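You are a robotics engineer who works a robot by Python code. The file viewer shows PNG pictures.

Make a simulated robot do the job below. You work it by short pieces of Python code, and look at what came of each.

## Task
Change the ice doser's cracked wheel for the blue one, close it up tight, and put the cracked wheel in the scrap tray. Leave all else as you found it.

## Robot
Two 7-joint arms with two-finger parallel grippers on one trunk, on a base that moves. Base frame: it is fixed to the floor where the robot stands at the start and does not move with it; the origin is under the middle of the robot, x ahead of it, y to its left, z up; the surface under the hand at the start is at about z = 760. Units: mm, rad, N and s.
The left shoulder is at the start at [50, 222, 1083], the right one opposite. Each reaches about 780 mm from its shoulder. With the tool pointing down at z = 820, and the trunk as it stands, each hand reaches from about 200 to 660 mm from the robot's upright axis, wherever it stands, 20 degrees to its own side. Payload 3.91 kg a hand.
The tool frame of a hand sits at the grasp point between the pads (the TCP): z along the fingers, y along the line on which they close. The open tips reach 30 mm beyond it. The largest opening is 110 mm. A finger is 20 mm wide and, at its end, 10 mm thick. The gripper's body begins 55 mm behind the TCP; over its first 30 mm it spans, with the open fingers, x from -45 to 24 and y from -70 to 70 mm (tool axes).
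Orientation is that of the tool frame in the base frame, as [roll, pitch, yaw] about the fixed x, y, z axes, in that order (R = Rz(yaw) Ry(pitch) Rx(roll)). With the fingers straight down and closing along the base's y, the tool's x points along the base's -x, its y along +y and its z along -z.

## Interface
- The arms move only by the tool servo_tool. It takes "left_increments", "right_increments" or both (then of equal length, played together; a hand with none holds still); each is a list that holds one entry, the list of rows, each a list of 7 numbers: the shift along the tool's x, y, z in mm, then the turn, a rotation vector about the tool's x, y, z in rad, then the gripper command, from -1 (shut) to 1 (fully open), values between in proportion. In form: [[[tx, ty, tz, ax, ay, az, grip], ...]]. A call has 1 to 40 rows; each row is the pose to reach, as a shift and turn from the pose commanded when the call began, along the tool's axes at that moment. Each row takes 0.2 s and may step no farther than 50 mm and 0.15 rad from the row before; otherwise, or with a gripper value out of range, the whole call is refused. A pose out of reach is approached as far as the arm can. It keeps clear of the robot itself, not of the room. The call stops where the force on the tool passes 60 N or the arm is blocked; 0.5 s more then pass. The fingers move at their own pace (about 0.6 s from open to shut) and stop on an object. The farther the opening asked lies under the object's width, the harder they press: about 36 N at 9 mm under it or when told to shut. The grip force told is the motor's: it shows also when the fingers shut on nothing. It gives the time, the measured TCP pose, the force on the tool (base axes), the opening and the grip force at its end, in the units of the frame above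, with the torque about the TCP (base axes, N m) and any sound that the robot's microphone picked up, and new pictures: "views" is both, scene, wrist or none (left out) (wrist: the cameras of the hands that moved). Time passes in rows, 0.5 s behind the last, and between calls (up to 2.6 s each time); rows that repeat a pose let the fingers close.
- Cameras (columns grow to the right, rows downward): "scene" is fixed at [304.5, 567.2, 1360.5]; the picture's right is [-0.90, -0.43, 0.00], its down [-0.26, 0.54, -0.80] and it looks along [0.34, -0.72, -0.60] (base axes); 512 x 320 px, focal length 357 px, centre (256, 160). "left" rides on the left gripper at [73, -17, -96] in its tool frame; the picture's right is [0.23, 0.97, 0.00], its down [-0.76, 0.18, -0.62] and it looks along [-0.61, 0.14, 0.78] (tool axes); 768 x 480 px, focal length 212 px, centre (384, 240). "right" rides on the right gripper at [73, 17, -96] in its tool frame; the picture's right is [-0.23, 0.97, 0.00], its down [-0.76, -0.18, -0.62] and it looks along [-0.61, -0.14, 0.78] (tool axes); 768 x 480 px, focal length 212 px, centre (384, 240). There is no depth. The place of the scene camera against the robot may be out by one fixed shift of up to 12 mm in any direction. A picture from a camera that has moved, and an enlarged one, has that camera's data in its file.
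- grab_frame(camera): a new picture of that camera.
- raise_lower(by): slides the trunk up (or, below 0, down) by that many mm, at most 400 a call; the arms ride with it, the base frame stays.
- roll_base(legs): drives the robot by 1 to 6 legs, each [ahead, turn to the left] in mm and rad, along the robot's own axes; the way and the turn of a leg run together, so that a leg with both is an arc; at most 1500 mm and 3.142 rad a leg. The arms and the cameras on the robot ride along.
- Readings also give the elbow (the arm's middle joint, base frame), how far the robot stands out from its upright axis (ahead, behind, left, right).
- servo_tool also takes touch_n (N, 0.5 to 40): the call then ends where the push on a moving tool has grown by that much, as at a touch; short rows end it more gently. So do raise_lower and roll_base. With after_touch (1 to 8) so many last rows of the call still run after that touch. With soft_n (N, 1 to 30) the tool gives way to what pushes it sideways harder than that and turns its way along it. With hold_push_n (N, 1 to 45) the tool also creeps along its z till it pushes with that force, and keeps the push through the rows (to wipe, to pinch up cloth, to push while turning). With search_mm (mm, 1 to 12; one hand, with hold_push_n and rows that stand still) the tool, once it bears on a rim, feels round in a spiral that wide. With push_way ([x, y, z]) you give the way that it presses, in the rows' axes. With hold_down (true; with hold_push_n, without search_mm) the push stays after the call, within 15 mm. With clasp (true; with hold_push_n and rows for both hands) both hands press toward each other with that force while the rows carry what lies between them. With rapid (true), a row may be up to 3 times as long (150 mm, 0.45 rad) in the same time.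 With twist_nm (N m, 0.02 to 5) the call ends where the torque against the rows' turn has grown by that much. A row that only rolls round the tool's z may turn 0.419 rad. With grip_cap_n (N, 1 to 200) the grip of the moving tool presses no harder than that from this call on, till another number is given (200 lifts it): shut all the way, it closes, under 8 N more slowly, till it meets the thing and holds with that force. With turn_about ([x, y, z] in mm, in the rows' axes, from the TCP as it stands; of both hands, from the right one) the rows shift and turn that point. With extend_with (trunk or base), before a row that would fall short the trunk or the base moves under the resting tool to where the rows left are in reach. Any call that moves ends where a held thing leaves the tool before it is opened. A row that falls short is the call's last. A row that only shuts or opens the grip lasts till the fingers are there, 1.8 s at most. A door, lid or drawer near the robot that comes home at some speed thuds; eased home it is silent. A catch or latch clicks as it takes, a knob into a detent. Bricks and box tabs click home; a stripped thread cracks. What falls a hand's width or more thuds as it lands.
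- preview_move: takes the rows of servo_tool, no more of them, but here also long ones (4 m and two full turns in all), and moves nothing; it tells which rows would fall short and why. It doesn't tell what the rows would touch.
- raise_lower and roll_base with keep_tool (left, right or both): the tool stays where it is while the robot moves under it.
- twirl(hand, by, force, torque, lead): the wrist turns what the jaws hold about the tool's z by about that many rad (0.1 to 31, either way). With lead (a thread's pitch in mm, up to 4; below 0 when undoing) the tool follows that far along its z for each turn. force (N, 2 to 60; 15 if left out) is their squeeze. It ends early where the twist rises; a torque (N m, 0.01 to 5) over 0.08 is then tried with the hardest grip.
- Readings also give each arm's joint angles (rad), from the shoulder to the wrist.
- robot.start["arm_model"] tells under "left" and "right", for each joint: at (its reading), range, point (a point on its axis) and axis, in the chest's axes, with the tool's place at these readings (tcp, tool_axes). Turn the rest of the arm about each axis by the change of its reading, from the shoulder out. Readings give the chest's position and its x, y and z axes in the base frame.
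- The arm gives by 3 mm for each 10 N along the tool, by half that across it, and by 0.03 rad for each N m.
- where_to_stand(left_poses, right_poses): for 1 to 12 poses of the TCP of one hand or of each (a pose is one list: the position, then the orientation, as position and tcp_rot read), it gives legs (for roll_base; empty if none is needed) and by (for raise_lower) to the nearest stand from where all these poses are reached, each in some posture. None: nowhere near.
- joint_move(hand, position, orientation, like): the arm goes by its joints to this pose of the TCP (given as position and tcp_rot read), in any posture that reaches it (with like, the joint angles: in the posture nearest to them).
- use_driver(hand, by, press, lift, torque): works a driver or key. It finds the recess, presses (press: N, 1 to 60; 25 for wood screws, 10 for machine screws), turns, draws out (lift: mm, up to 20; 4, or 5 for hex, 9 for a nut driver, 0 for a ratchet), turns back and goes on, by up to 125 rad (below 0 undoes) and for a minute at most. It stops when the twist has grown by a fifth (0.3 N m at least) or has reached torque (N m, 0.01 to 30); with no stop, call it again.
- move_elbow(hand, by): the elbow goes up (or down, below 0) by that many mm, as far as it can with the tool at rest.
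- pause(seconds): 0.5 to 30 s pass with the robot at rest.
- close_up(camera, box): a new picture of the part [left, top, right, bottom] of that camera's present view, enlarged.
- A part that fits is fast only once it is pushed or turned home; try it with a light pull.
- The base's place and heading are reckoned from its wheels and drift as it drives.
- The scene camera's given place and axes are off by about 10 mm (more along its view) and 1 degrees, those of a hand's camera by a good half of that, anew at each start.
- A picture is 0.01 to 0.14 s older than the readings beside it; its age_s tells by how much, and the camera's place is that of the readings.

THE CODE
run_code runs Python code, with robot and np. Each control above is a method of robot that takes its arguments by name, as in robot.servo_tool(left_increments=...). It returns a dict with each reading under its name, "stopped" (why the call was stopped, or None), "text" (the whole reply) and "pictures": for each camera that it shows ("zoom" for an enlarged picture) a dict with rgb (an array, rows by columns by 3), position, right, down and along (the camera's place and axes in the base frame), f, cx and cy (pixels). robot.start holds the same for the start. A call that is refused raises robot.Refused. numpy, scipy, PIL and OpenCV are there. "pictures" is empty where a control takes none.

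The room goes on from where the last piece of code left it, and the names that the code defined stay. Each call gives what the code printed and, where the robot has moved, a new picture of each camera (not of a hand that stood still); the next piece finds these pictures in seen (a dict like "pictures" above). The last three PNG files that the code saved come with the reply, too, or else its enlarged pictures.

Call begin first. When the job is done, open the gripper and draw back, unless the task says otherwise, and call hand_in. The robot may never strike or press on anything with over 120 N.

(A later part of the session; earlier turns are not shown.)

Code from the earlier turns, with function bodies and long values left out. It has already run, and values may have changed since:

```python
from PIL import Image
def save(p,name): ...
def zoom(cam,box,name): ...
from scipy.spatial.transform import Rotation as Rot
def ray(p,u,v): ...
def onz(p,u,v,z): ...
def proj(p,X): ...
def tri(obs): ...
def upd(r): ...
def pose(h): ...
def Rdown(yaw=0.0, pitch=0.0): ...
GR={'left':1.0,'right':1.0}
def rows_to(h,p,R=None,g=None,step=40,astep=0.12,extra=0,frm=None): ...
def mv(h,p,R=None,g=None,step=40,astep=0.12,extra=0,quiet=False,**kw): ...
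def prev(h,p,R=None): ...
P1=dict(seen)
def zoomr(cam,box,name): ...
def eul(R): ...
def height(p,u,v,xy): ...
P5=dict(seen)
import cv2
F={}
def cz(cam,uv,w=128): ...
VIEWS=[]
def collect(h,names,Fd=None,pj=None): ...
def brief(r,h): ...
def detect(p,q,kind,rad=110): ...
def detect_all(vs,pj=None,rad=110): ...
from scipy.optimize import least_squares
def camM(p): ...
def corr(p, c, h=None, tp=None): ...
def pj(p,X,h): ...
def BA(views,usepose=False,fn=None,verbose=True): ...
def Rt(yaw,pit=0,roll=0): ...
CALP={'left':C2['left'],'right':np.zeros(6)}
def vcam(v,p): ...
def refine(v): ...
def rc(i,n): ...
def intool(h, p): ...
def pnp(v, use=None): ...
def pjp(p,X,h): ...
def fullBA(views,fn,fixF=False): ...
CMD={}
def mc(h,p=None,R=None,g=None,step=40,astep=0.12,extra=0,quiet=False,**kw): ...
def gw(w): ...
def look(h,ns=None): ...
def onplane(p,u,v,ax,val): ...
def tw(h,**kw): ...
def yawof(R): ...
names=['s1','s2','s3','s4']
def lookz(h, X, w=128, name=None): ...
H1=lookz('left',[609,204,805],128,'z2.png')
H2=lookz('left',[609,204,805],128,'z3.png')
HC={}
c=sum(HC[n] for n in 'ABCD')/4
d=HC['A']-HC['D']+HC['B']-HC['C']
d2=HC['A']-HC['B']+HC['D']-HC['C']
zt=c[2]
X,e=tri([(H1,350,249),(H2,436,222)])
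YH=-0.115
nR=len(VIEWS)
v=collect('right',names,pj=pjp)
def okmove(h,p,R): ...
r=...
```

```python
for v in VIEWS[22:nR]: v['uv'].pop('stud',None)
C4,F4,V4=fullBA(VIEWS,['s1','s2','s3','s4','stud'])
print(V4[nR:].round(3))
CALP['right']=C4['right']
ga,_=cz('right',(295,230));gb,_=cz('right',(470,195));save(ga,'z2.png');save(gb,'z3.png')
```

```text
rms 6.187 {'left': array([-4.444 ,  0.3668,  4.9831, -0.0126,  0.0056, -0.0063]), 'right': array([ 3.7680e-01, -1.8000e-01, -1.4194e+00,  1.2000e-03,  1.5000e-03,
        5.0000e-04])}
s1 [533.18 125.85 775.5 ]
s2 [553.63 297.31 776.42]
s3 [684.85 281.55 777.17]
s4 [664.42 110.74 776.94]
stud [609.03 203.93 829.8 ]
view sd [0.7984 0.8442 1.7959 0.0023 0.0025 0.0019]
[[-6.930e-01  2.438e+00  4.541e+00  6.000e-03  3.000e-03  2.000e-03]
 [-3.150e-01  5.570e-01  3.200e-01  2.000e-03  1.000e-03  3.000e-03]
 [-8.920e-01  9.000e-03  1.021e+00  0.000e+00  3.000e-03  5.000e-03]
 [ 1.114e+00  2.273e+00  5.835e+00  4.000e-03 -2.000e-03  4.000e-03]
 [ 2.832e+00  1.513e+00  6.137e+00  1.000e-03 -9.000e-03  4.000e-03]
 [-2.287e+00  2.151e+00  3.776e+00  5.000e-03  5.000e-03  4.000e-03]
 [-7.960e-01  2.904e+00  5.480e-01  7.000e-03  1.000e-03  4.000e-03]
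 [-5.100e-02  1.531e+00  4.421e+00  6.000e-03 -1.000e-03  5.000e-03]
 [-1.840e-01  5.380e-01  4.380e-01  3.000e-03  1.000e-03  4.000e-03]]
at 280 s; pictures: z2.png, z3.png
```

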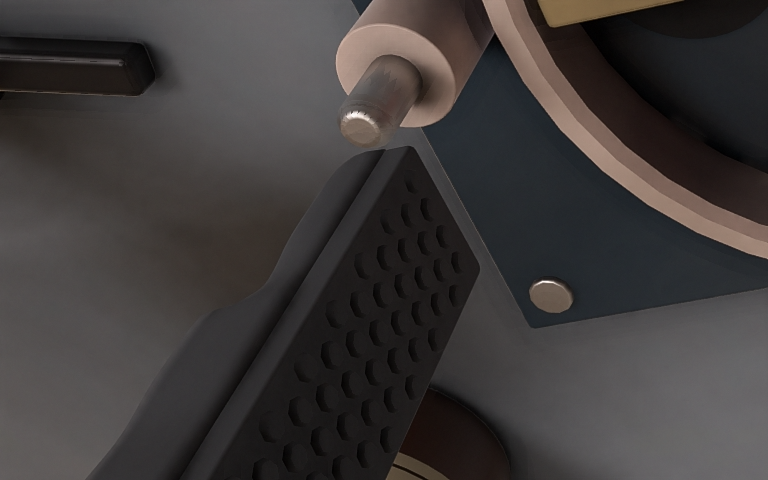

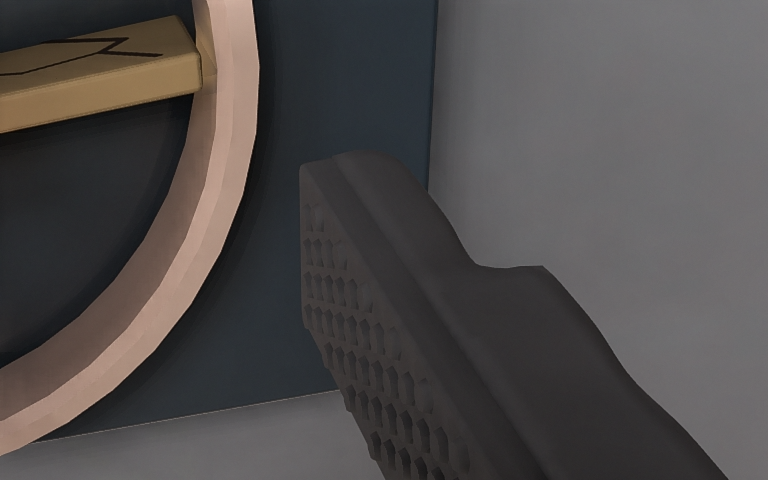

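```python
RV=VIEWS[nR:]
TIPS=[(ga,(413,145),(9.8,-56.35,30)),(ga,(481,268),(-10.1,-56.35,30)),(gb,(299,165),(9.8,56.35,30)),(gb,(302,323),(-10.1,56.35,30))]
def fitR(wt):
    def res(x):
        c=x[:6];off=x[6:9];V=x[9:].reshape(-1,6);out=[]
        for v,d in zip(RV,V):
            p0,R0=v['pose'];tp=(p0+off+d[:3],Rot.from_rotvec(d[3:]).as_matrix()@R0)
            for n,uv in v['uv'].items():
                q=corr(v['z'][n],c,'right',tp);dist=(F[n]-q['position'])@q['along']
                out+=list((proj(q,F[n])-uv)*dist/q['f']/0.12)
            out+=list(d[:3]/0.7)+list(d[3:]/0.003)
        for z,uv,X in TIPS:
            q=corr(z,c,'right',(np.zeros(3),np.eye(3)));dist=(np.array(X)-q['position'])@q['along']
            out+=list((proj(q,X)-uv)*dist/q['f']*wt)
        return np.array(out+list(c[:3]/5)+list(c[3:]/0.012)+list(off/2))
    s=least_squares(res,np.zeros(9+6*len(RV)),x_scale='jac')
    print('rms',np.sqrt(np.mean(s.fun**2)).round(3),s.x[:9].round(4))
    for z,uv,X in TIPS:print('  ',onplane(corr(z,s.x[:6],'right',(np.zeros(3),np.eye(3))),*uv,2,30).round(2))
    return s.x
xa=fitR(0.0);xb=fitR(5.0)
CALP['right']=xb[:6]
```

```text
rms 0.609 [ 5.2071e+00  1.0111e+00 -8.7847e+00 -6.1000e-03 -2.0000e-03 -7.6000e-03
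  5.8800e-02  3.9060e-01 -4.9390e-01]
   [  8.92 -56.81  30.  ]
   [-10.62 -56.88  30.  ]
   [ 8.86 55.85 30.  ]
   [-11.71  55.91  30.  ]
rms 0.694 [ 5.5670e+00  1.1220e-01 -9.1463e+00 -6.3000e-03 -2.2000e-03 -8.9000e-03
  6.4340e-01 -3.5300e-02 -2.3560e-01]
   [  9.77 -56.21  30.  ]
   [ -9.75 -56.27  30.  ]
   [ 9.86 56.25 30.  ]
   [-10.66  56.33  30.  ]
at 280 s; pictures: none, as the robot has not moved
```

```python
p,R=look('right');CMD['right']=(p,R)
r=mc('right',[609.1,203.8,850],Rdown(YH),g=gw(40),step=10,extra=2)
p,R=look('right')
hz,_=cz('right',(378,200),128);save(hz,'z2.png')
HZ=corr(hz,CALP['right'],'right',(p,R))
def overlay(p,segs,name,col=(0,255,0)):
    im=np.asarray(p['rgb']).astype('uint8').copy()
    for s in segs:
        pts=np.array([proj(p,X) for X in s])
        cv2.polylines(im,[np.round((pts-.5)*16).astype(np.int32)],True,col,1,cv2.LINE_AA,4)
    Image.fromarray(im).save(name)
def sq(c,a,yaw,z):
    Rz=Rot.from_euler('z',yaw).as_matrix()
    return [np.array([c[0],c[1],z])+Rz@np.array([sx*a/2,sy*a/2,0]) for sx,sy in((1,1),(1,-1),(-1,-1),(-1,1))]
def circ(c,r_,z): return [np.array([c[0]+r_*np.cos(t),c[1]+r_*np.sin(t),z]) for t in np.linspace(0,2*np.pi,32,endpoint=False)]
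overlay(HZ,[sq(F['stud'],24,YH,805.5),circ(F['stud'],3,829.8)],'z2.png')
```

```text
36 right [609.  204.  875.2] [ 71.91  17.25 -95.85] [-0.2268  0.974   0.0013] [-0.761  -0.1764 -0.6242] [-0.6077 -0.1426  0.7813]
  cam tcp [610.19 204.07 875.24] cmd [609. 204. 875.] rot err [-0.001  -0.0066 -0.0016] ['s1', 's2', 's4']
right pos [606.8, 204.7, 849.6] rot [3.14, -0.004, 3.026] F [0.1, 0.1, -0.3] T [0.02, -0.01, 0.03] w 40.2 gf 0.1 stop None t 281.8
   ! right joints allow a turn about the tool's z of: [4.189, -1.571]
37 right [607.  204.6 850. ] [ 72.69  16.92 -94.97] [-2.280e-01  9.737e-01  3.000e-04] [-0.7622 -0.1783 -0.6223] [-0.6059 -0.1421  0.7827]
  cam tcp [608.45 203.83 849.36] cmd [609.1 203.8 850. ] rot err [ 0.003   0.0027 -0.0019] ['s1', 's2', 's3']
at 283 s; pictures: scene, right, z1.png, z2.png
```

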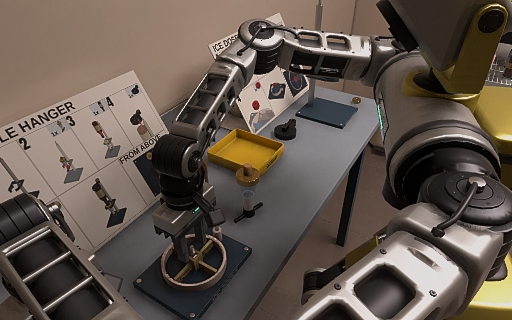

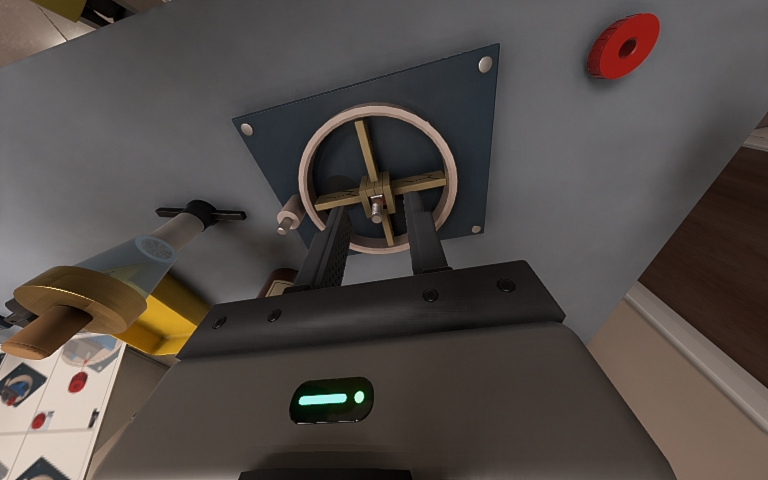

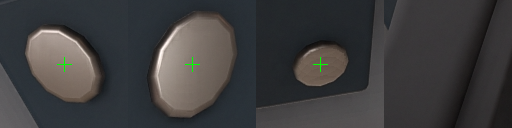

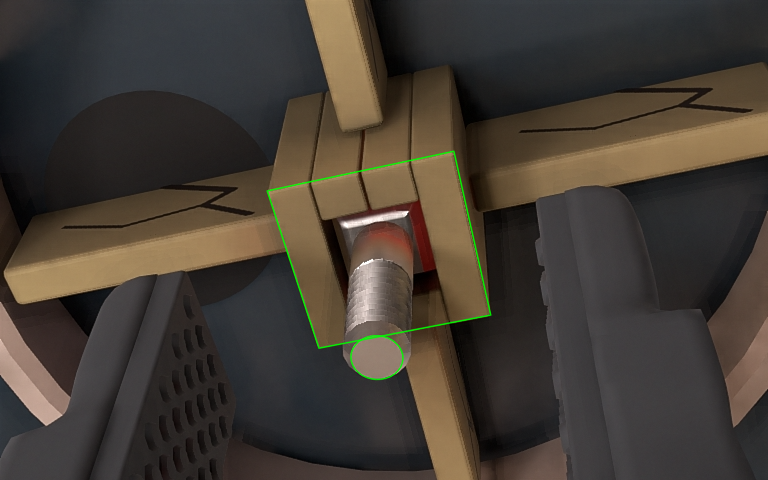

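```python
CMD['right']=(p,R)
r=mc('right',[609.1,203.8,824.2],Rdown(YH),step=4,touch_n=4)
p,R=look('right')
r=mc('right',g=-1,extra=4)
WG=CMD['right']
WZ0,_=cz('right',(378,220),128);save(WZ0,'z2.png')
p,R=look('right');WGc=(p,R)
for dz in (3,10,20,32):
    r=mc('right',WG[0]+[0,0,dz],step=2,touch_n=12)
    if r['stopped']:break
WZ1,_=cz('right',(378,220),128);save(WZ1,'z3.png')
```

```text
right pos [609.7, 204.1, 825.8] rot [3.139, -0.004, 3.026] F [-0.2, -0.6, 1.3] T [-0.02, 0.03, 0.02] w 40.2 gf 0.1 stop None t 284.6
   ! right joints allow a turn about the tool's z of: [4.363, -1.571]
38 right [609.5 204.1 825.8] [ 74.67  16.59 -96.56] [-2.279e-01  9.737e-01  4.000e-04] [-0.7616 -0.178  -0.623 ] [-0.6066 -0.1424  0.7822]
  cam tcp [609.24 203.66 825.24] cmd [609.1 203.8 824.2] rot err [ 0.0036  0.0026 -0.0017] ['s1', 's2', 's3']
right pos [609.4, 204.4, 825.9] rot [-3.139, 0.0, 3.026] F [-0.7, 0.0, 0.6] T [0.05, 0.02, 0.01] w 22.8 gf 36.1 stop None t 287.0
   ! right joints allow a turn about the tool's z of: [4.363, -1.571]
39 right [609.4 204.3 825.9] [ 73.99  15.32 -96.44] [-2.264e-01  9.740e-01  1.000e-04] [-0.7625 -0.177  -0.6223] [-0.6061 -0.1409  0.7828]
  cam tcp [609.37 204.18 825.36] cmd [609.1 203.8 824.2] rot err [-0.0055 -0.0007 -0.0006] ['s1', 's2', 's3', 's4']
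right pos [608.5, 203.6, 829.8] rot [-3.137, -0.002, 3.026] F [-1.2, -0.3, -0.4] T [-0.03, 0.02, -0.02] w 22.8 gf 36.0 stop None t 288.8
   ! right joints allow a turn about the tool's z of: [4.363, -1.571]
right pos [608.5, 204.2, 836.8] rot [-3.137, 0.0, 3.026] F [0.5, -0.2, -0.6] T [-0.01, 0.0, 0.01] w 22.8 gf 35.8 stop None t 289.9
   ! right joints allow a turn about the tool's z of: [4.189, -1.571]
right pos [608.6, 205.0, 846.5] rot [-3.137, -0.002, 3.026] F [-0.1, -0.4, 0.1] T [-0.01, -0.02, 0.01] w 22.8 gf 36.6 stop None t 291.4
   ! right joints allow a turn about the tool's z of: [4.189, -1.571]
right pos [608.7, 204.9, 856.6] rot [-3.137, 0.0, 3.026] F [0.7, 0.8, -0.6] T [0.02, 0.0, -0.04] w 22.8 gf 36.3 stop None t 292.9
   ! right joints allow a turn about the tool's z of: [4.189, -1.571]
at 293 s; pictures: scene, right, z2.png, z1.png, z3.png
```

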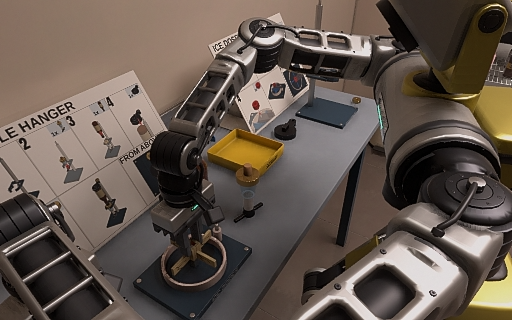

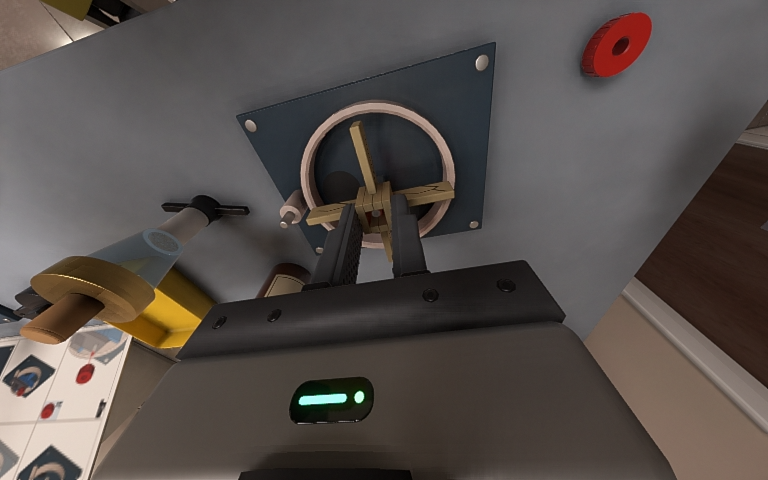

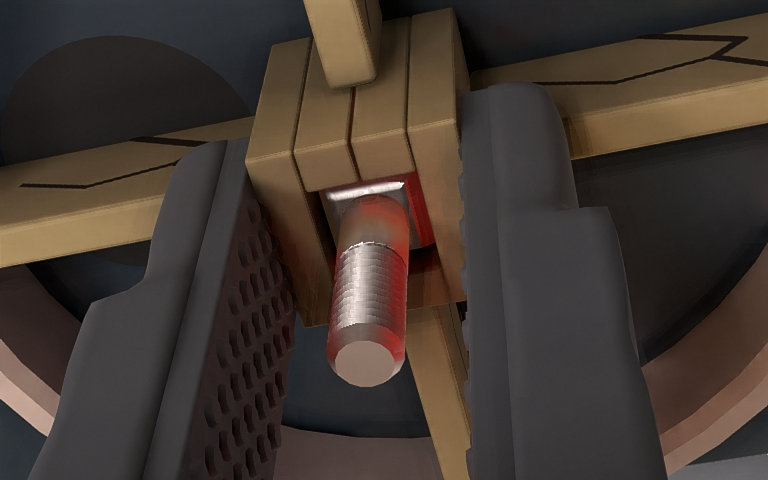

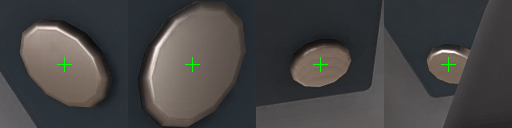

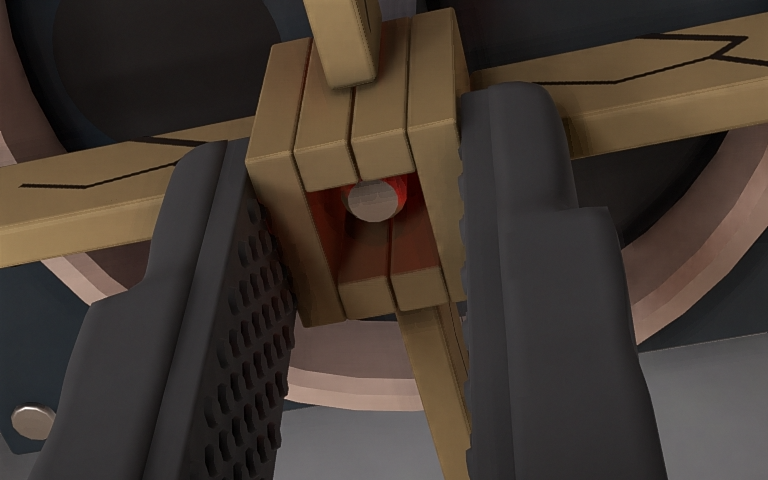

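```python
r=mc('right',WG[0]+[0,0,65],step=3,touch_n=12)
r=mc('right',[590,204,1030],step=30,quiet=True)
r=mc('right',[570,0,1030],step=30,quiet=True)
r=mc('right',[660,-170,1030],step=30,quiet=True)
r=mc('right',[690,-190,950],step=30,views='wrist')
print(r['right_elbow'],r['right_joint angles'])
T1=corr(r['pictures']['right'],CALP['right'],'right',pose('right'))
```

```text
right pos [607.6, 204.6, 890.0] rot [-3.139, 0.0, 3.026] F [0.2, 0.2, -0.7] T [-0.01, 0.0, -0.01] w 22.8 gf 36.1 stop None t 295.5
   ! right joints allow a turn about the tool's z of: [4.014, -1.571]
right pos [691.3, -188.1, 952.0] rot [-3.137, 0.0, 3.026] F [0.6, -0.1, -0.2] T [0.01, 0.02, -0.03] w 22.8 gf 36.5 stop None t 301.7
   ! right joints allow a turn about the tool's z of: [5.061, -0.873]
[527.6, -421.2, 1138.0] [1.977, 1.138, -1.876, 1.941, -1.393, 1.576, -1.998]
at 302 s; pictures: scene, right
```

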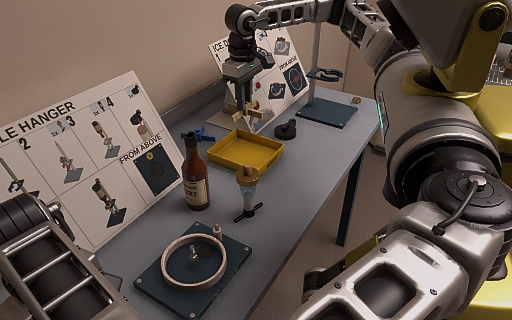

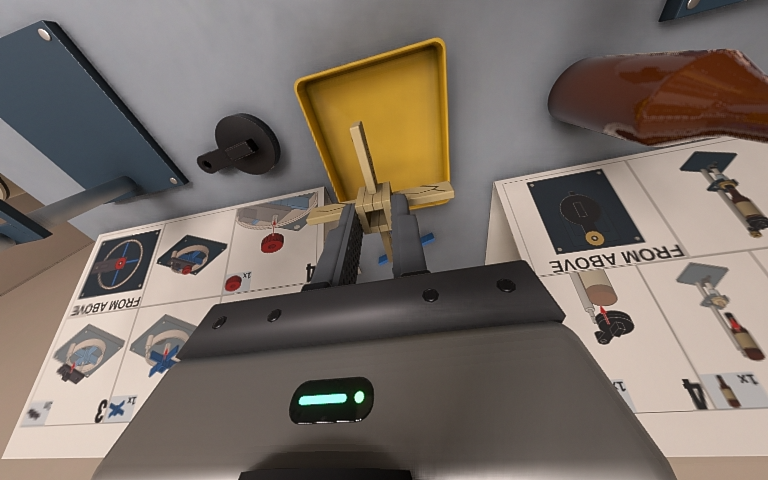

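```python
R5=corr(P5['right'],CALP['right'],'right',(np.array([631.2,-92,1036.8]),Rot.from_euler('xyz',[-3.134,0.001,-2.893]).as_matrix()))
print(tri([(T1,294,80),(R5,274,105)]),tri([(T1,444,37),(R5,378,119)]))
cs=[onz(R5,u,v,790) for u,v in [(274,105),(378,119),(368,219),(289,210)]];print(np.round(cs),np.mean(cs,0))
print('boardI bl',onz(T1,324,187,762).round(),'boardH br',onz(T1,495,181,762).round())
print('boardH top r',tri([(T1,470,412),(corr(P1['right'],CALP['right']),607,232)]))
tc=np.mean(cs,0)
r=mc('right',[tc[0],tc[1],880],step=20);print(r['right_elbow'])
r=mc('right',[tc[0],tc[1],830],step=10,touch_n=4,views='wrist');print(r['right_elbow'])
```

```text
(array([ 594.86022744, -246.05187404,  790.19987957]), [0.0, 0.0]) (array([611.66993362, -98.46299496, 779.4439981 ]), [2.1, 2.1])
[[ 595. -246.  790.]
 [ 608.  -99.  790.]
 [ 782. -118.  790.]
 [ 767. -269.  790.]] [ 688.03184751 -183.12244996  790.        ]
boardI bl [ 716. -288.  762.] boardH br [789. -49. 762.]
boardH top r (array([ 443.37284427, -123.75548652, 1074.33163883]), [31.0, 31.0])
right pos [687.2, -181.2, 880.7] rot [-3.137, -0.002, 3.026] F [-0.6, 0.0, -0.1] T [0.01, -0.04, -0.04] w 22.8 gf 36.3 stop None t 302.8
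   ! right joints allow a turn about the tool's z of: [4.887, -1.047]
[531.3, -423.0, 1119.5]
right pos [687.5, -182.7, 829.5] rot [-3.137, 0.0, 3.026] F [0.3, -0.1, -0.3] T [-0.03, 0.01, 0.02] w 22.8 gf 36.2 stop None t 305.2
   ! right joints allow a turn about the tool's z of: [4.887, -1.047]
[541.7, -416.5, 1104.9]
at 305 s; pictures: scene, right
```

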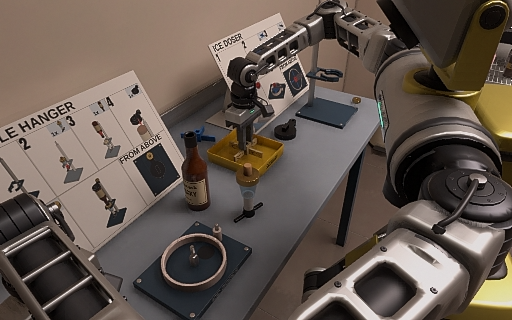

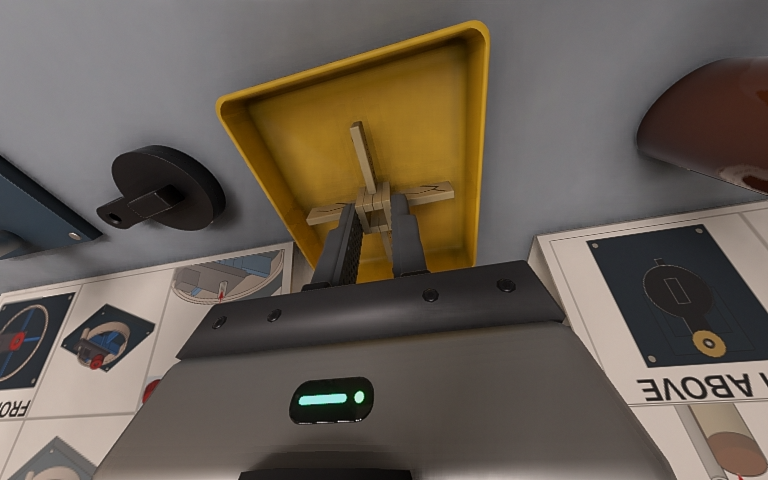

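```python
r=mc('right',[tc[0],tc[1],802],step=1,touch_n=2.5)
assert r['stopped']
r=mc('right',g=gw(50),extra=3)
p,R=CMD['right']
r=mc('right',p+[0,0,70],step=15,quiet=True)
r=mc('right',[770,-190,920],step=25,views='wrist');print(r['right_elbow'],r['right_joint angles'])
```

```text
CMD reset
right pos [688.0, -182.8, 815.1] rot [-3.139, 0.0, 3.026] F [0.3, 0.4, 0.5] T [0.05, 0.02, 0.01] w 22.8 gf 35.9 stop stopped in row 19 (right hand): the force on the tool changed by as much as was asked; the commanded pose now lies on the row's line, as far along as the tool got t 309.6
   ! right joints allow a turn about the tool's z of: [4.887, -1.047]
   ! stopped in row 19 (right hand): the force on the tool changed by as much as was asked; the commanded pose now lies on the row's line, as far along as the tool got
right pos [688.0, -182.8, 815.0] rot [-3.139, 0.0, 3.026] F [0.5, 0.1, 0.2] T [-0.01, -0.02, -0.01] w 49.9 gf 0.1 stop None t 310.8
   ! right joints allow a turn about the tool's z of: [4.887, -1.047]
right pos [772.2, -188.1, 920.3] rot [-3.138, -0.003, 3.026] F [0.5, -0.1, -0.9] T [-0.01, 0.01, 0.02] w 49.9 gf 0.1 stop None t 313.5
   ! right joints allow a turn about the tool's z of: [5.236, -0.698]
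[559.9, -385.0, 1130.7] [1.847, 0.972, -1.887, 1.578, -1.415, 1.489, -2.201]
at 314 s; pictures: scene, right
```

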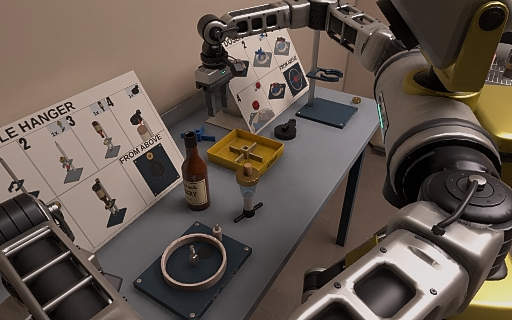

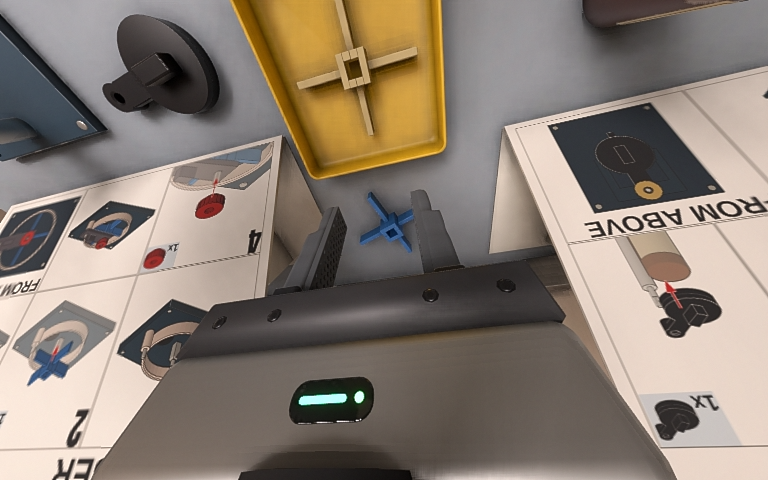

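```python
upd(robot.pause(seconds=0.6))
bw,_=cz('right',(388,222),128);BW1=corr(bw,CALP['right'],'right',pose('right'));save(bw,'z1.png')
zz=zoom('right',[290,150,560,300],'z2.png');ZW=corr(zz,CALP['right'],'right',pose('right'))
SS=zoom('scene',[150,60,278,140],'z3.png')
```

```text
at 314 s; pictures: scene, z1.png, z2.png, z3.png
```

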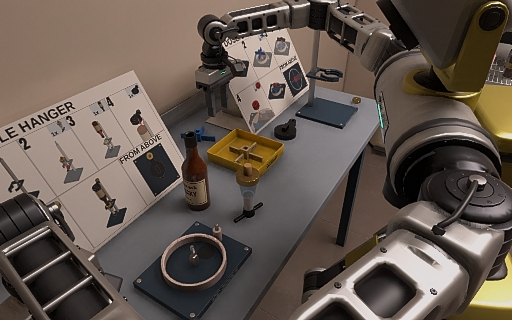

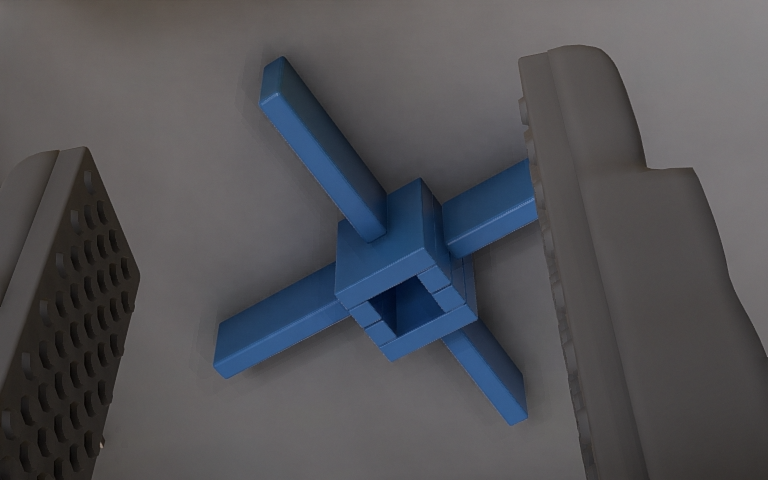

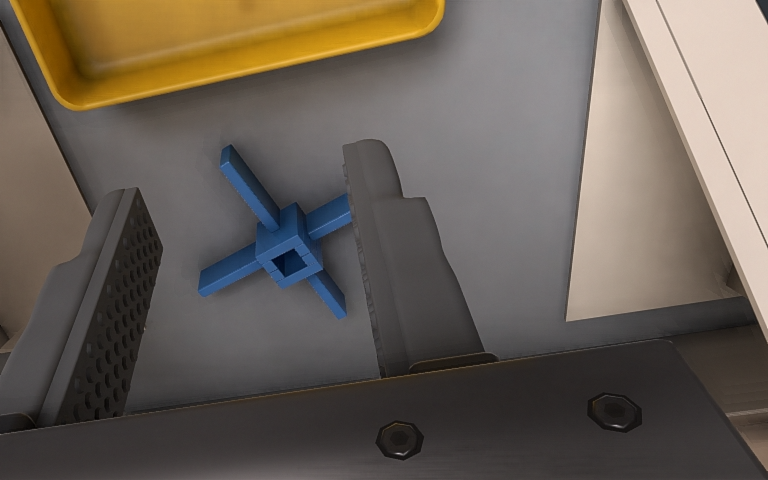

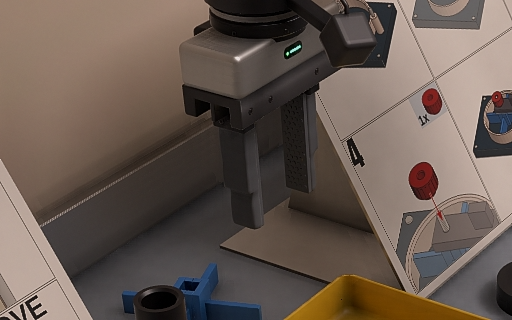

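```python
hc=[onz(BW1,u,v,790.5) for u,v in [(334,295),(425,248),(478,319),(391,362)]]
print(np.round(hc,1),np.mean(hc,0).round(1),[round(float(np.linalg.norm(hc[i]-hc[(i+1)%4])),1) for i in range(4)])
a_=onz(BW1,270,98,777);b_=onz(BW1,519,421,777);d=b_-a_;print('vane yaw',np.arctan2(d[1],d[0]),np.linalg.norm(d),((a_+b_)/2).round(1))
print('backsplash foot',onz(ZW,690,338,761).round(),onz(ZW,150,410,761).round(),'board H foot',onz(ZW,566,321,762).round(),onz(SS,220,246,762).round(), onz(SS,70,275,761).round())
bc=np.mean(hc,0)
prev('right',[bc[0],bc[1],900],Rdown(0.25))
r=robot.preview_move(right_increments=[rows_to('right',[bc[0],bc[1],808],Rdown(0.25))]);print(r['text'])
```

```text
[[ 858.7 -220.1  790.5]
 [ 853.1 -196.6  790.5]
 [ 876.1 -191.   790.5]
 [ 881.8 -214.1  790.5]] [ 867.4 -205.5  790.5] [24.2, 23.6, 23.8, 23.8]
vane yaw 0.23902704658089352 111.4669517379628 [ 868.1 -205.5  777. ]
backsplash foot [1021.   -2.  761.] [ 977. -340.  761.] board H foot [981. -72. 762.] [ 885. -271.  762.] [ 969. -184.  761.]
every row is in reach
every row is in reach
at 314 s; pictures: scene
```

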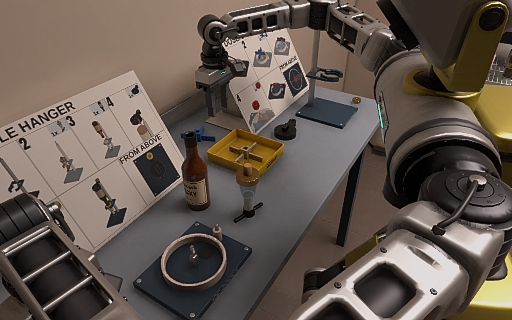

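```python
CMD['right']=pose('right')
r=mc('right',[830,-195,910],Rdown(0.239),g=gw(40),step=20,quiet=True);print(r['right_elbow'])
r=mc('right',[867.6,-205.5,870],step=10,touch_n=5);print(r['right_elbow'],r['right_joint angles'])
upd(robot.pause(seconds=0.6))
bw,_=cz('right',(378,185),128);BW2=corr(bw,CALP['right'],'right',pose('right'))
overlay(BW2,[sq([867.6,-205.5],24,0.239,790.5)],'z1.png')
SS=zoom('scene',[130,0,330,150],'z3.png')
```

```text
[585.4, -353.1, 1120.0]
right pos [866.6, -204.5, 866.5] rot [3.139, 0.0, -2.897] F [-0.5, -0.5, -0.7] T [0.03, 0.04, 0.0] w 40.0 gf 0.0 stop None t 318.1
   ! right joints allow a turn about the tool's z of: [5.934, 0.0]
[604.0, -320.7, 1097.0] [1.644, 0.724, -1.843, 0.976, -1.395, 1.417, -2.904]
at 319 s; pictures: scene, right, z1.png, z3.png
```

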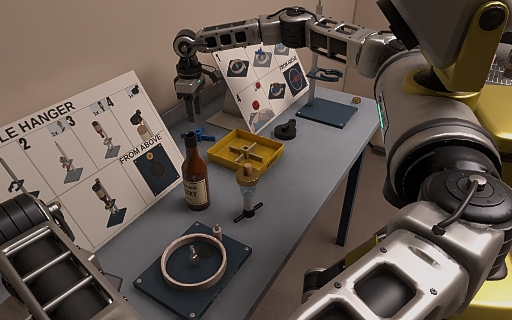

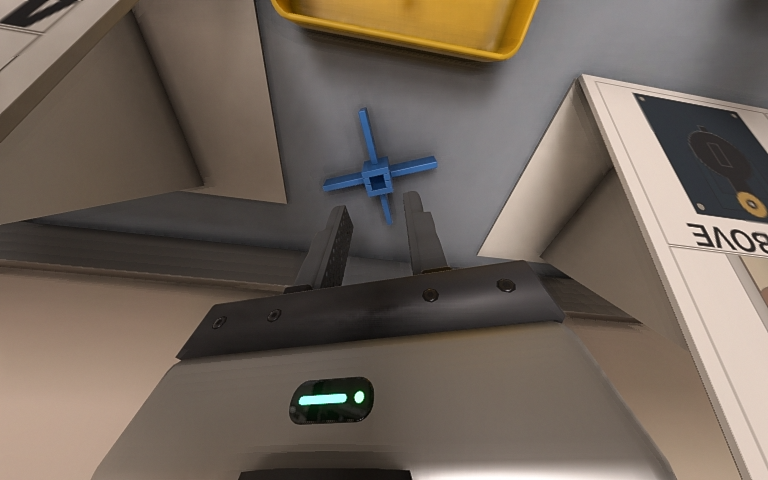

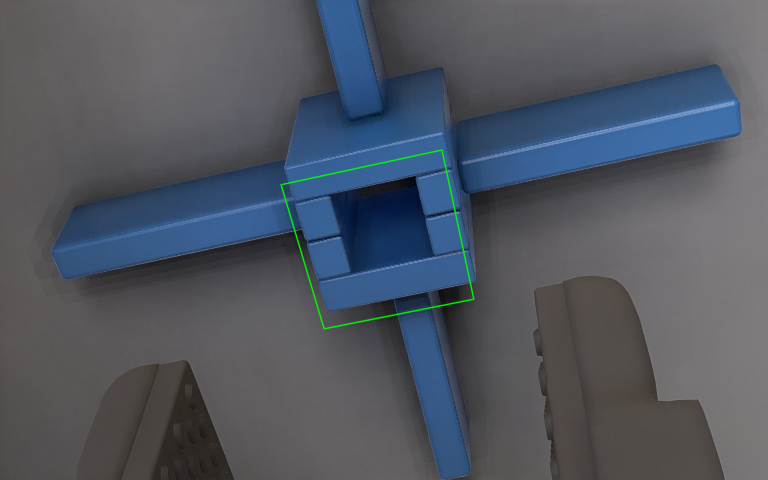

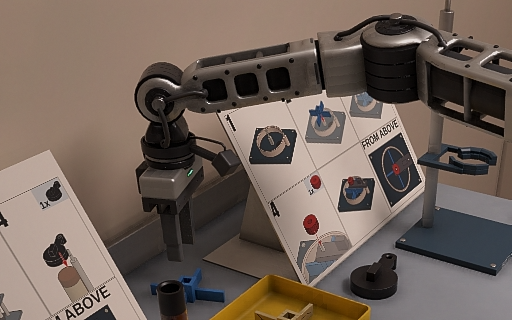

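```python
def fitsq(t,px,a=None):
    # t: camera in the tool frame; px: corners (+x,-y),(+x,+y),(-x,+y),(-x,-y); fits centre, yaw and depth for side a
    sg=[(1,-1),(1,1),(-1,1),(-1,-1)]
    def res(x):
        Rz=Rot.from_euler('z',x[3]).as_matrix()
        return np.concatenate([proj(t,x[:3]+Rz@np.array([s[0]*a/2,s[1]*a/2,0]))-np.array(q) for s,q in zip(sg,px) if q is not None])
    s=least_squares(res,[0,0,40,0]);return s.x.round(3),np.abs(s.fun).max().round(1)
tB=intool('right',bw)
x,e=fitsq(tB,[(284,168),(444,132),(474,280),(327,310)],23.8);print('blue hub',x,e)
print('blue hole',[onplane(tB,u,v,2,x[2]).round(1) for u,v in [(329,195),(417,176),(436,256),(351,274)]])
tW=intool('right',WZ1)
x2,e=fitsq(tW,[(246,162),(459,118),None,(302,327)],23.8);print('cracked hub',x2,e)
print('cracked hole',[onplane(tW,u,v,2,x2[2]).round(1) for u,v in [(305,193),(416,171),(442,266),(338,286)]])
print('vane ends',[onplane(tB,u,v,2,x[2]+13.5).round(1) for u,v in [(58,266),(741,117),(457,478)]])
X,e=tri([(BW1,334,295),(BW2,284,168)]);print(X,e)
```

```text
blue hub [ 3.5100e-01 -8.2100e-01  7.9275e+01  3.0000e-03] 1.1
blue hole [array([ 6.7, -7.4, 79.3]), array([ 6.7,  6. , 79.3]), array([-6.3,  6.1, 79.3]), array([-6.3, -7.5, 79.3])]
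cracked hub [7.3500e-01 3.7600e-01 1.9063e+01 1.0000e-02] 2.3
cracked hole [array([ 7.2, -6.2, 19.1]), array([ 7.3,  6.6, 19.1]), array([-5.8,  6.7, 19.1]), array([-5.9, -5.9, 19.1])]
vane ends [array([ -0.5, -57. ,  92.8]), array([-0.3, 55.4, 92.8]), array([-56.8,  -0.9,  92.8])]
[ 853.73328525 -218.44050336  797.4150985 ] [0.3, 0.3]
at 319 s; pictures: none, as the robot has not moved
```

```python
def rel(h,d,rv=(0,0,0),**kw):
    p,R=CMD[h];return mc(h,p+R@np.array(d,float),R@Rot.from_rotvec(rv).as_matrix(),**kw)
r=rel('right',[0.35,-0.8,42],step=5,touch_n=4,extra=1);print(r['right_elbow'],r['right_joint angles'])
bw,_=cz('right',(378,220),128);tB=intool('right',bw)
def sqT(x,a=23.8,dz=0):
    return sq(x[:2],a,x[3],x[2]+dz)
overlay(tB,[sqT([0,0,37.3,0])],'z1.png')
```

```text
right pos [864.9, -206.5, 826.2] rot [3.139, -0.001, -2.897] F [0.1, 0.0, -0.4] T [-0.04, -0.02, -0.01] w 40.0 gf 0.1 stop None t 320.9
   ! right joints allow a turn about the tool's z of: [5.934, 0.0]
[606.8, -320.1, 1079.5] [1.562, 0.716, -1.847, 0.956, -1.407, 1.34, -2.913]
at 321 s; pictures: scene, right, z1.png
```

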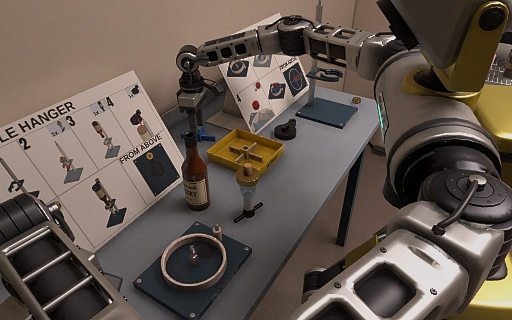

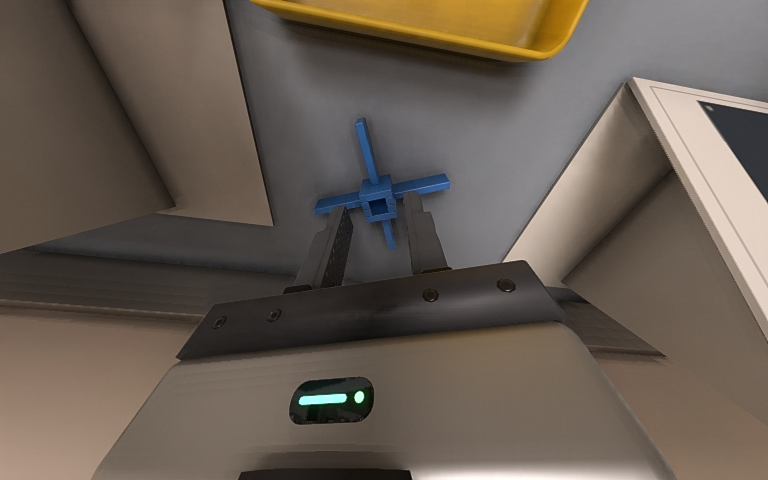

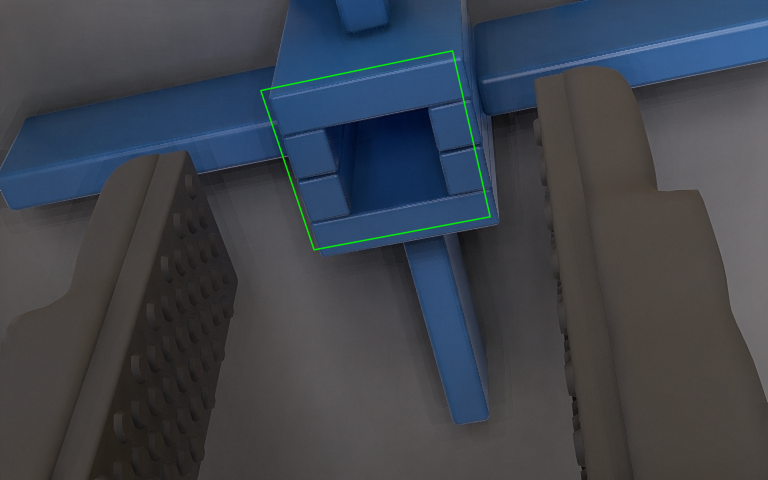

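```python
x,e=fitsq(tB,[(269,96),(462,56),(499,222),(323,255)],23.8);print(x,e)
r=rel('right',[x[0],x[1],x[2]-19.5],step=3,touch_n=4,extra=1)
bw,_=cz('right',(378,220),128);tB=intool('right',bw)
overlay(tB,[sqT([0,0,19.5,0])],'z1.png')
```

```text
[-5.200e-01  1.042e+00  3.648e+01 -3.000e-03] 0.4
right pos [866.7, -206.1, 810.4] rot [3.139, 0.0, -2.897] F [-1.3, 0.7, -0.4] T [0.0, -0.03, -0.05] w 40.0 gf 0.1 stop None t 322.4
   ! right joints allow a turn about the tool's z of: [5.934, 0.0]
at 322 s; pictures: scene, right, z1.png
```

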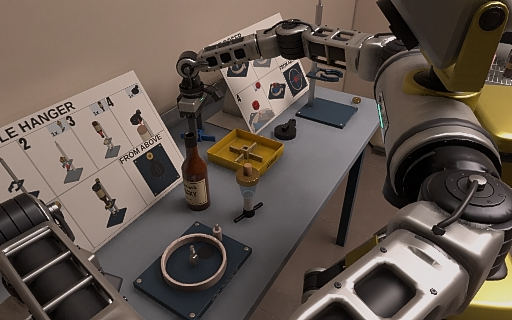

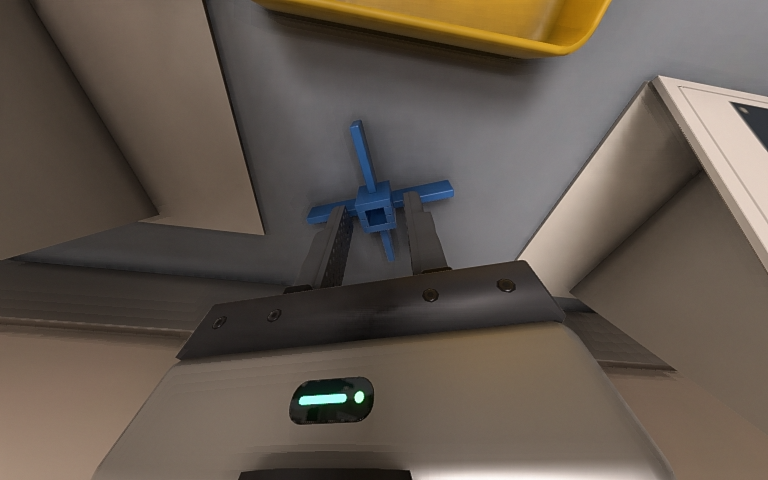

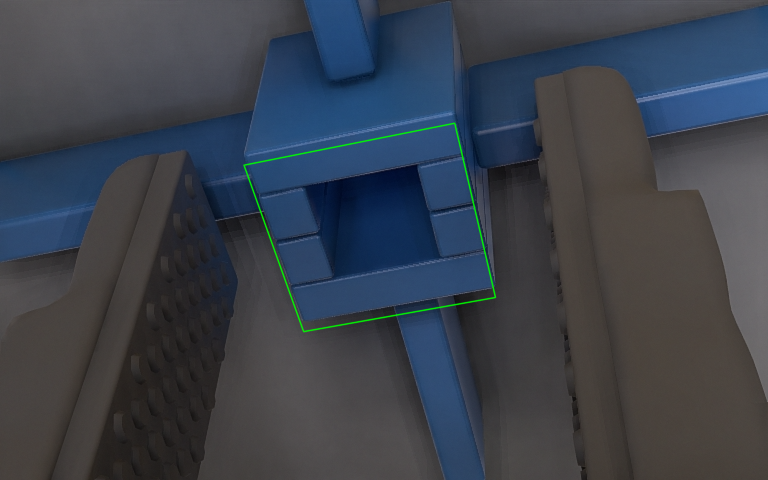

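```python
r=rel('right',[0.5,0,0.6],extra=1,quiet=True)
r=mc('right',g=-1,extra=4)
p,R=CMD['right']
r=mc('right',p+[0,0,20],step=4)
r=mc('right',p+[0,0,110],step=20,quiet=True)
r=mc('right',[760,-190,1000],Rdown(0.1),step=25,quiet=True)
r=mc('right',[620,-130,1030],Rdown(YH),step=30,quiet=True)
r=mc('right',[570,0,1030],step=30,quiet=True)
r=mc('right',[580,204,1030],step=30,quiet=True)
r=mc('right',[609,203.8,920],step=20)
p,R=look('right')
bw,_=cz('right',(378,220),128);tB=intool('right',bw);save(bw,'z2.png')
```

```text
right pos [866.2, -206.5, 809.7] rot [3.139, 0.0, -2.897] F [-0.4, -0.4, 0.9] T [0.01, 0.03, -0.02] w 23.4 gf 35.7 stop None t 324.3
   ! right joints allow a turn about the tool's z of: [5.934, 0.0]
right pos [866.5, -204.8, 829.2] rot [3.139, 0.0, -2.897] F [0.4, 0.6, -0.1] T [-0.01, 0.02, 0.0] w 23.4 gf 36.4 stop None t 325.7
   ! right joints allow a turn about the tool's z of: [5.934, 0.0]
right pos [607.4, 201.4, 920.6] rot [3.138, -0.005, 3.038] F [-0.8, 0.3, -0.4] T [0.0, 0.03, 0.03] w 23.4 gf 35.5 stop None t 335.1
   ! right joints allow a turn about the tool's z of: [4.189, -1.571]
40 right [607.3 201.4 920.1] [ 72.64  17.48 -95.98] [-2.306e-01  9.731e-01  2.000e-04] [-0.7608 -0.18   -0.6234] [-0.6065 -0.144   0.782 ]
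  cam tcp [607.85 201.24 920.02] cmd [609.  203.8 920. ] rot err [0.0045 0.0039 0.0077] ['s1', 's2', 's3']
at 336 s; pictures: scene, right, z1.png, z2.png
```

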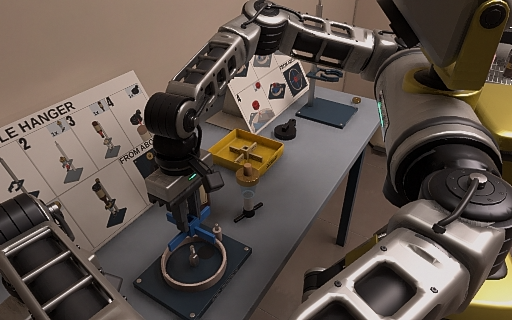

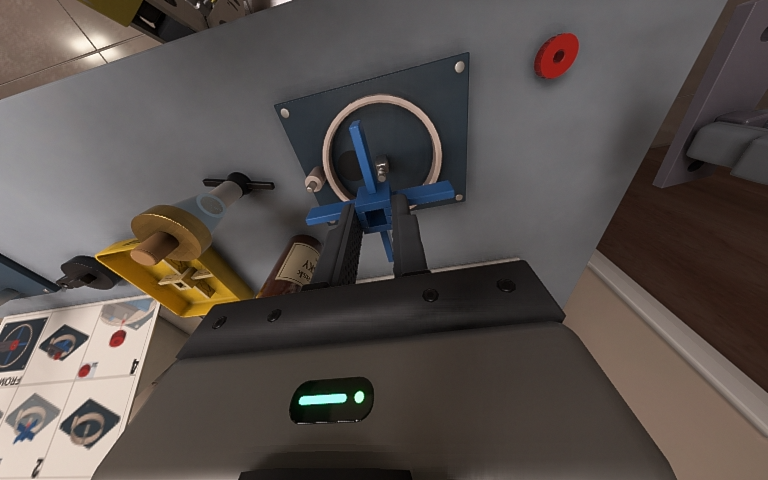

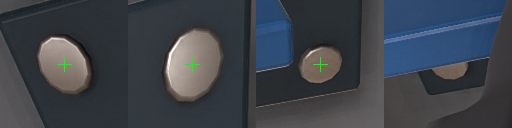

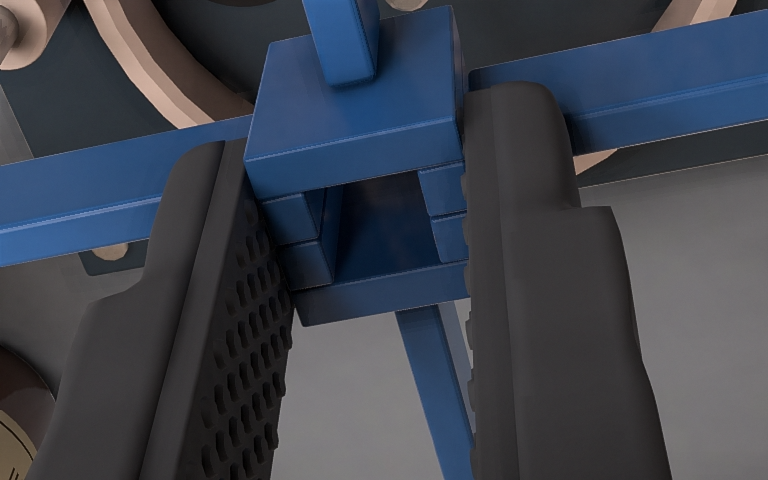

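```python
CMD['right']=(p,R)
WT=np.array([609.3,203.85,825.3])
r=mc('right',[WT[0],WT[1],888],Rdown(YH),step=8,extra=1)
r=mc('left',[580,420,885],Rdown(0.1),step=15)
p,R=look('right')
def obs(X,w=128,name='z3.png'):
    c=robot.grab_frame(camera='left')['pictures']['left']
    z,_=cz('left',pjp(c,X,'left'),w)
    Image.fromarray(np.rot90(np.asarray(z['rgb']).astype('uint8'),-1)).save(name);return z
oz=obs([609,204,820],160)
```

```text
right pos [607.3, 203.8, 888.2] rot [-3.14, -0.001, 3.025] F [-0.5, -0.8, -0.1] T [-0.01, -0.01, 0.03] w 23.4 gf 36.6 stop None t 337.7
   ! right joints allow a turn about the tool's z of: [4.189, -1.571]
left pos [577.6, 423.5, 883.4] rot [3.141, -0.003, -3.046] F [0.4, -0.1, -0.4] T [0.03, -0.02, 0.02] w 11.0 gf 36.3 stop None t 339.1
   ! left joints allow a turn about the tool's z of: [0.349, -5.585]
41 right [607.3 203.8 888.4] [ 71.02  17.23 -95.59] [-0.2258  0.9742 -0.0014] [-0.7615 -0.1775 -0.6234] [-0.6076 -0.1398  0.7819]
  cam tcp [609.48 204.22 887.31] cmd [609.3  203.85 888.  ] rot err [-0.0043  0.0014  0.    ] ['s1', 's2', 's3', 's4']
at 340 s; pictures: scene, right, left, z1.png, z3.png
```

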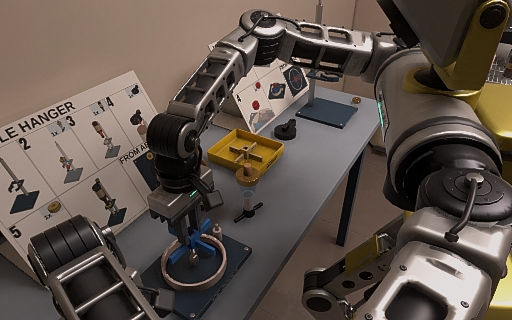

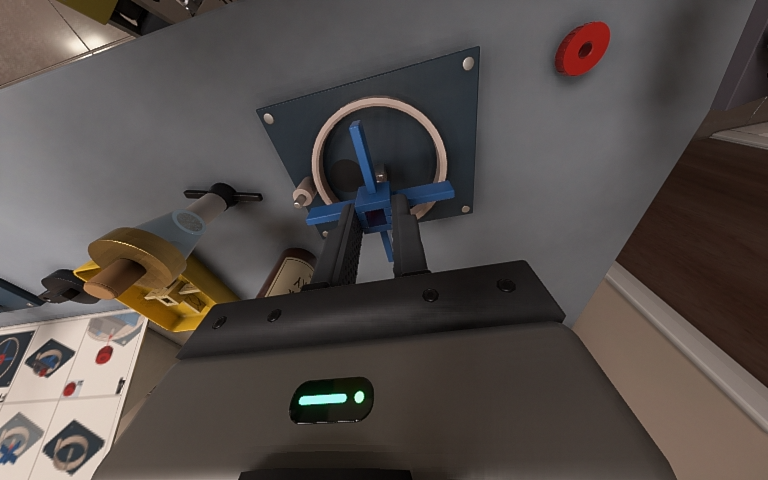

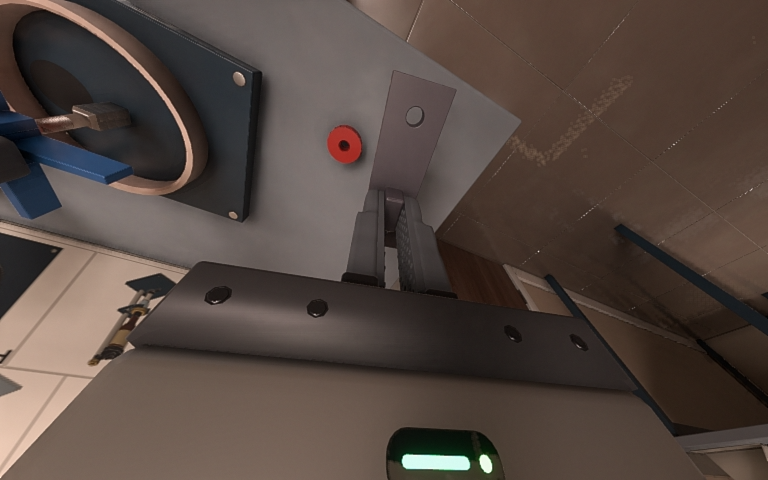

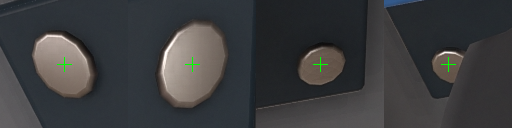

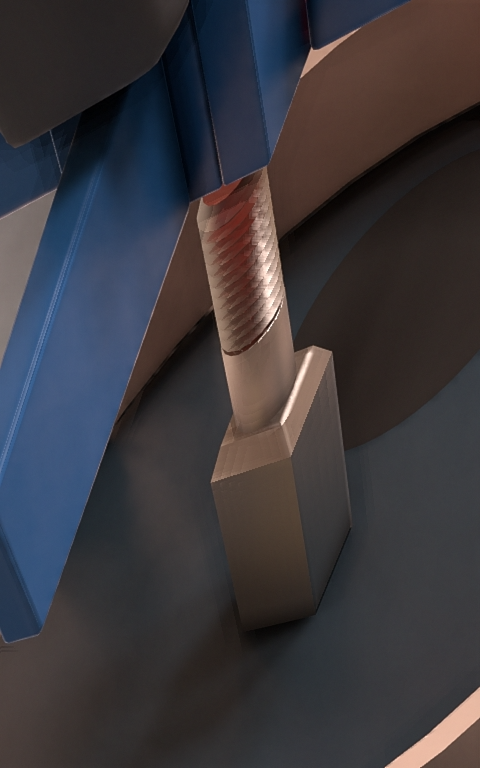

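```python
def look3(h,ns):
    return look(h,ns)
p,R=pnp(VIEWS[-1],['s1','s2','s3']);print(p.round(2),Rot.from_matrix(R@Rdown(YH).T).as_rotvec().round(4))
r=mc('right',[WT[0],WT[1],858],step=2,touch_n=4,extra=1)
p,R=look('right',['s1','s2','s3'])
bw,_=cz('right',(378,220),128);save(bw,'z2.png')
oz=obs([609,204,815],160)
```

```text
[609.1  203.87 887.4 ] [-0.0031 -0.0002 -0.0018]
right pos [608.6, 204.8, 857.6] rot [-3.138, -0.001, 3.025] F [0.0, -0.1, -0.1] T [0.01, 0.0, 0.01] w 23.4 gf 35.8 stop None t 343.5
   ! right joints allow a turn about the tool's z of: [4.363, -1.571]
42 right [608.6 204.8 857.8] [ 73.23  15.45 -96.08] [-0.2267  0.9739 -0.002 ] [-0.7607 -0.1784 -0.6241] [-0.6082 -0.14    0.7813]
  cam tcp [609.42 203.97 856.8 ] cmd [609.3  203.85 858.  ] rot err [-0.0029 -0.0006 -0.0019] ['s1', 's2', 's3']
at 345 s; pictures: scene, right, z1.png, z2.png, z3.png
```

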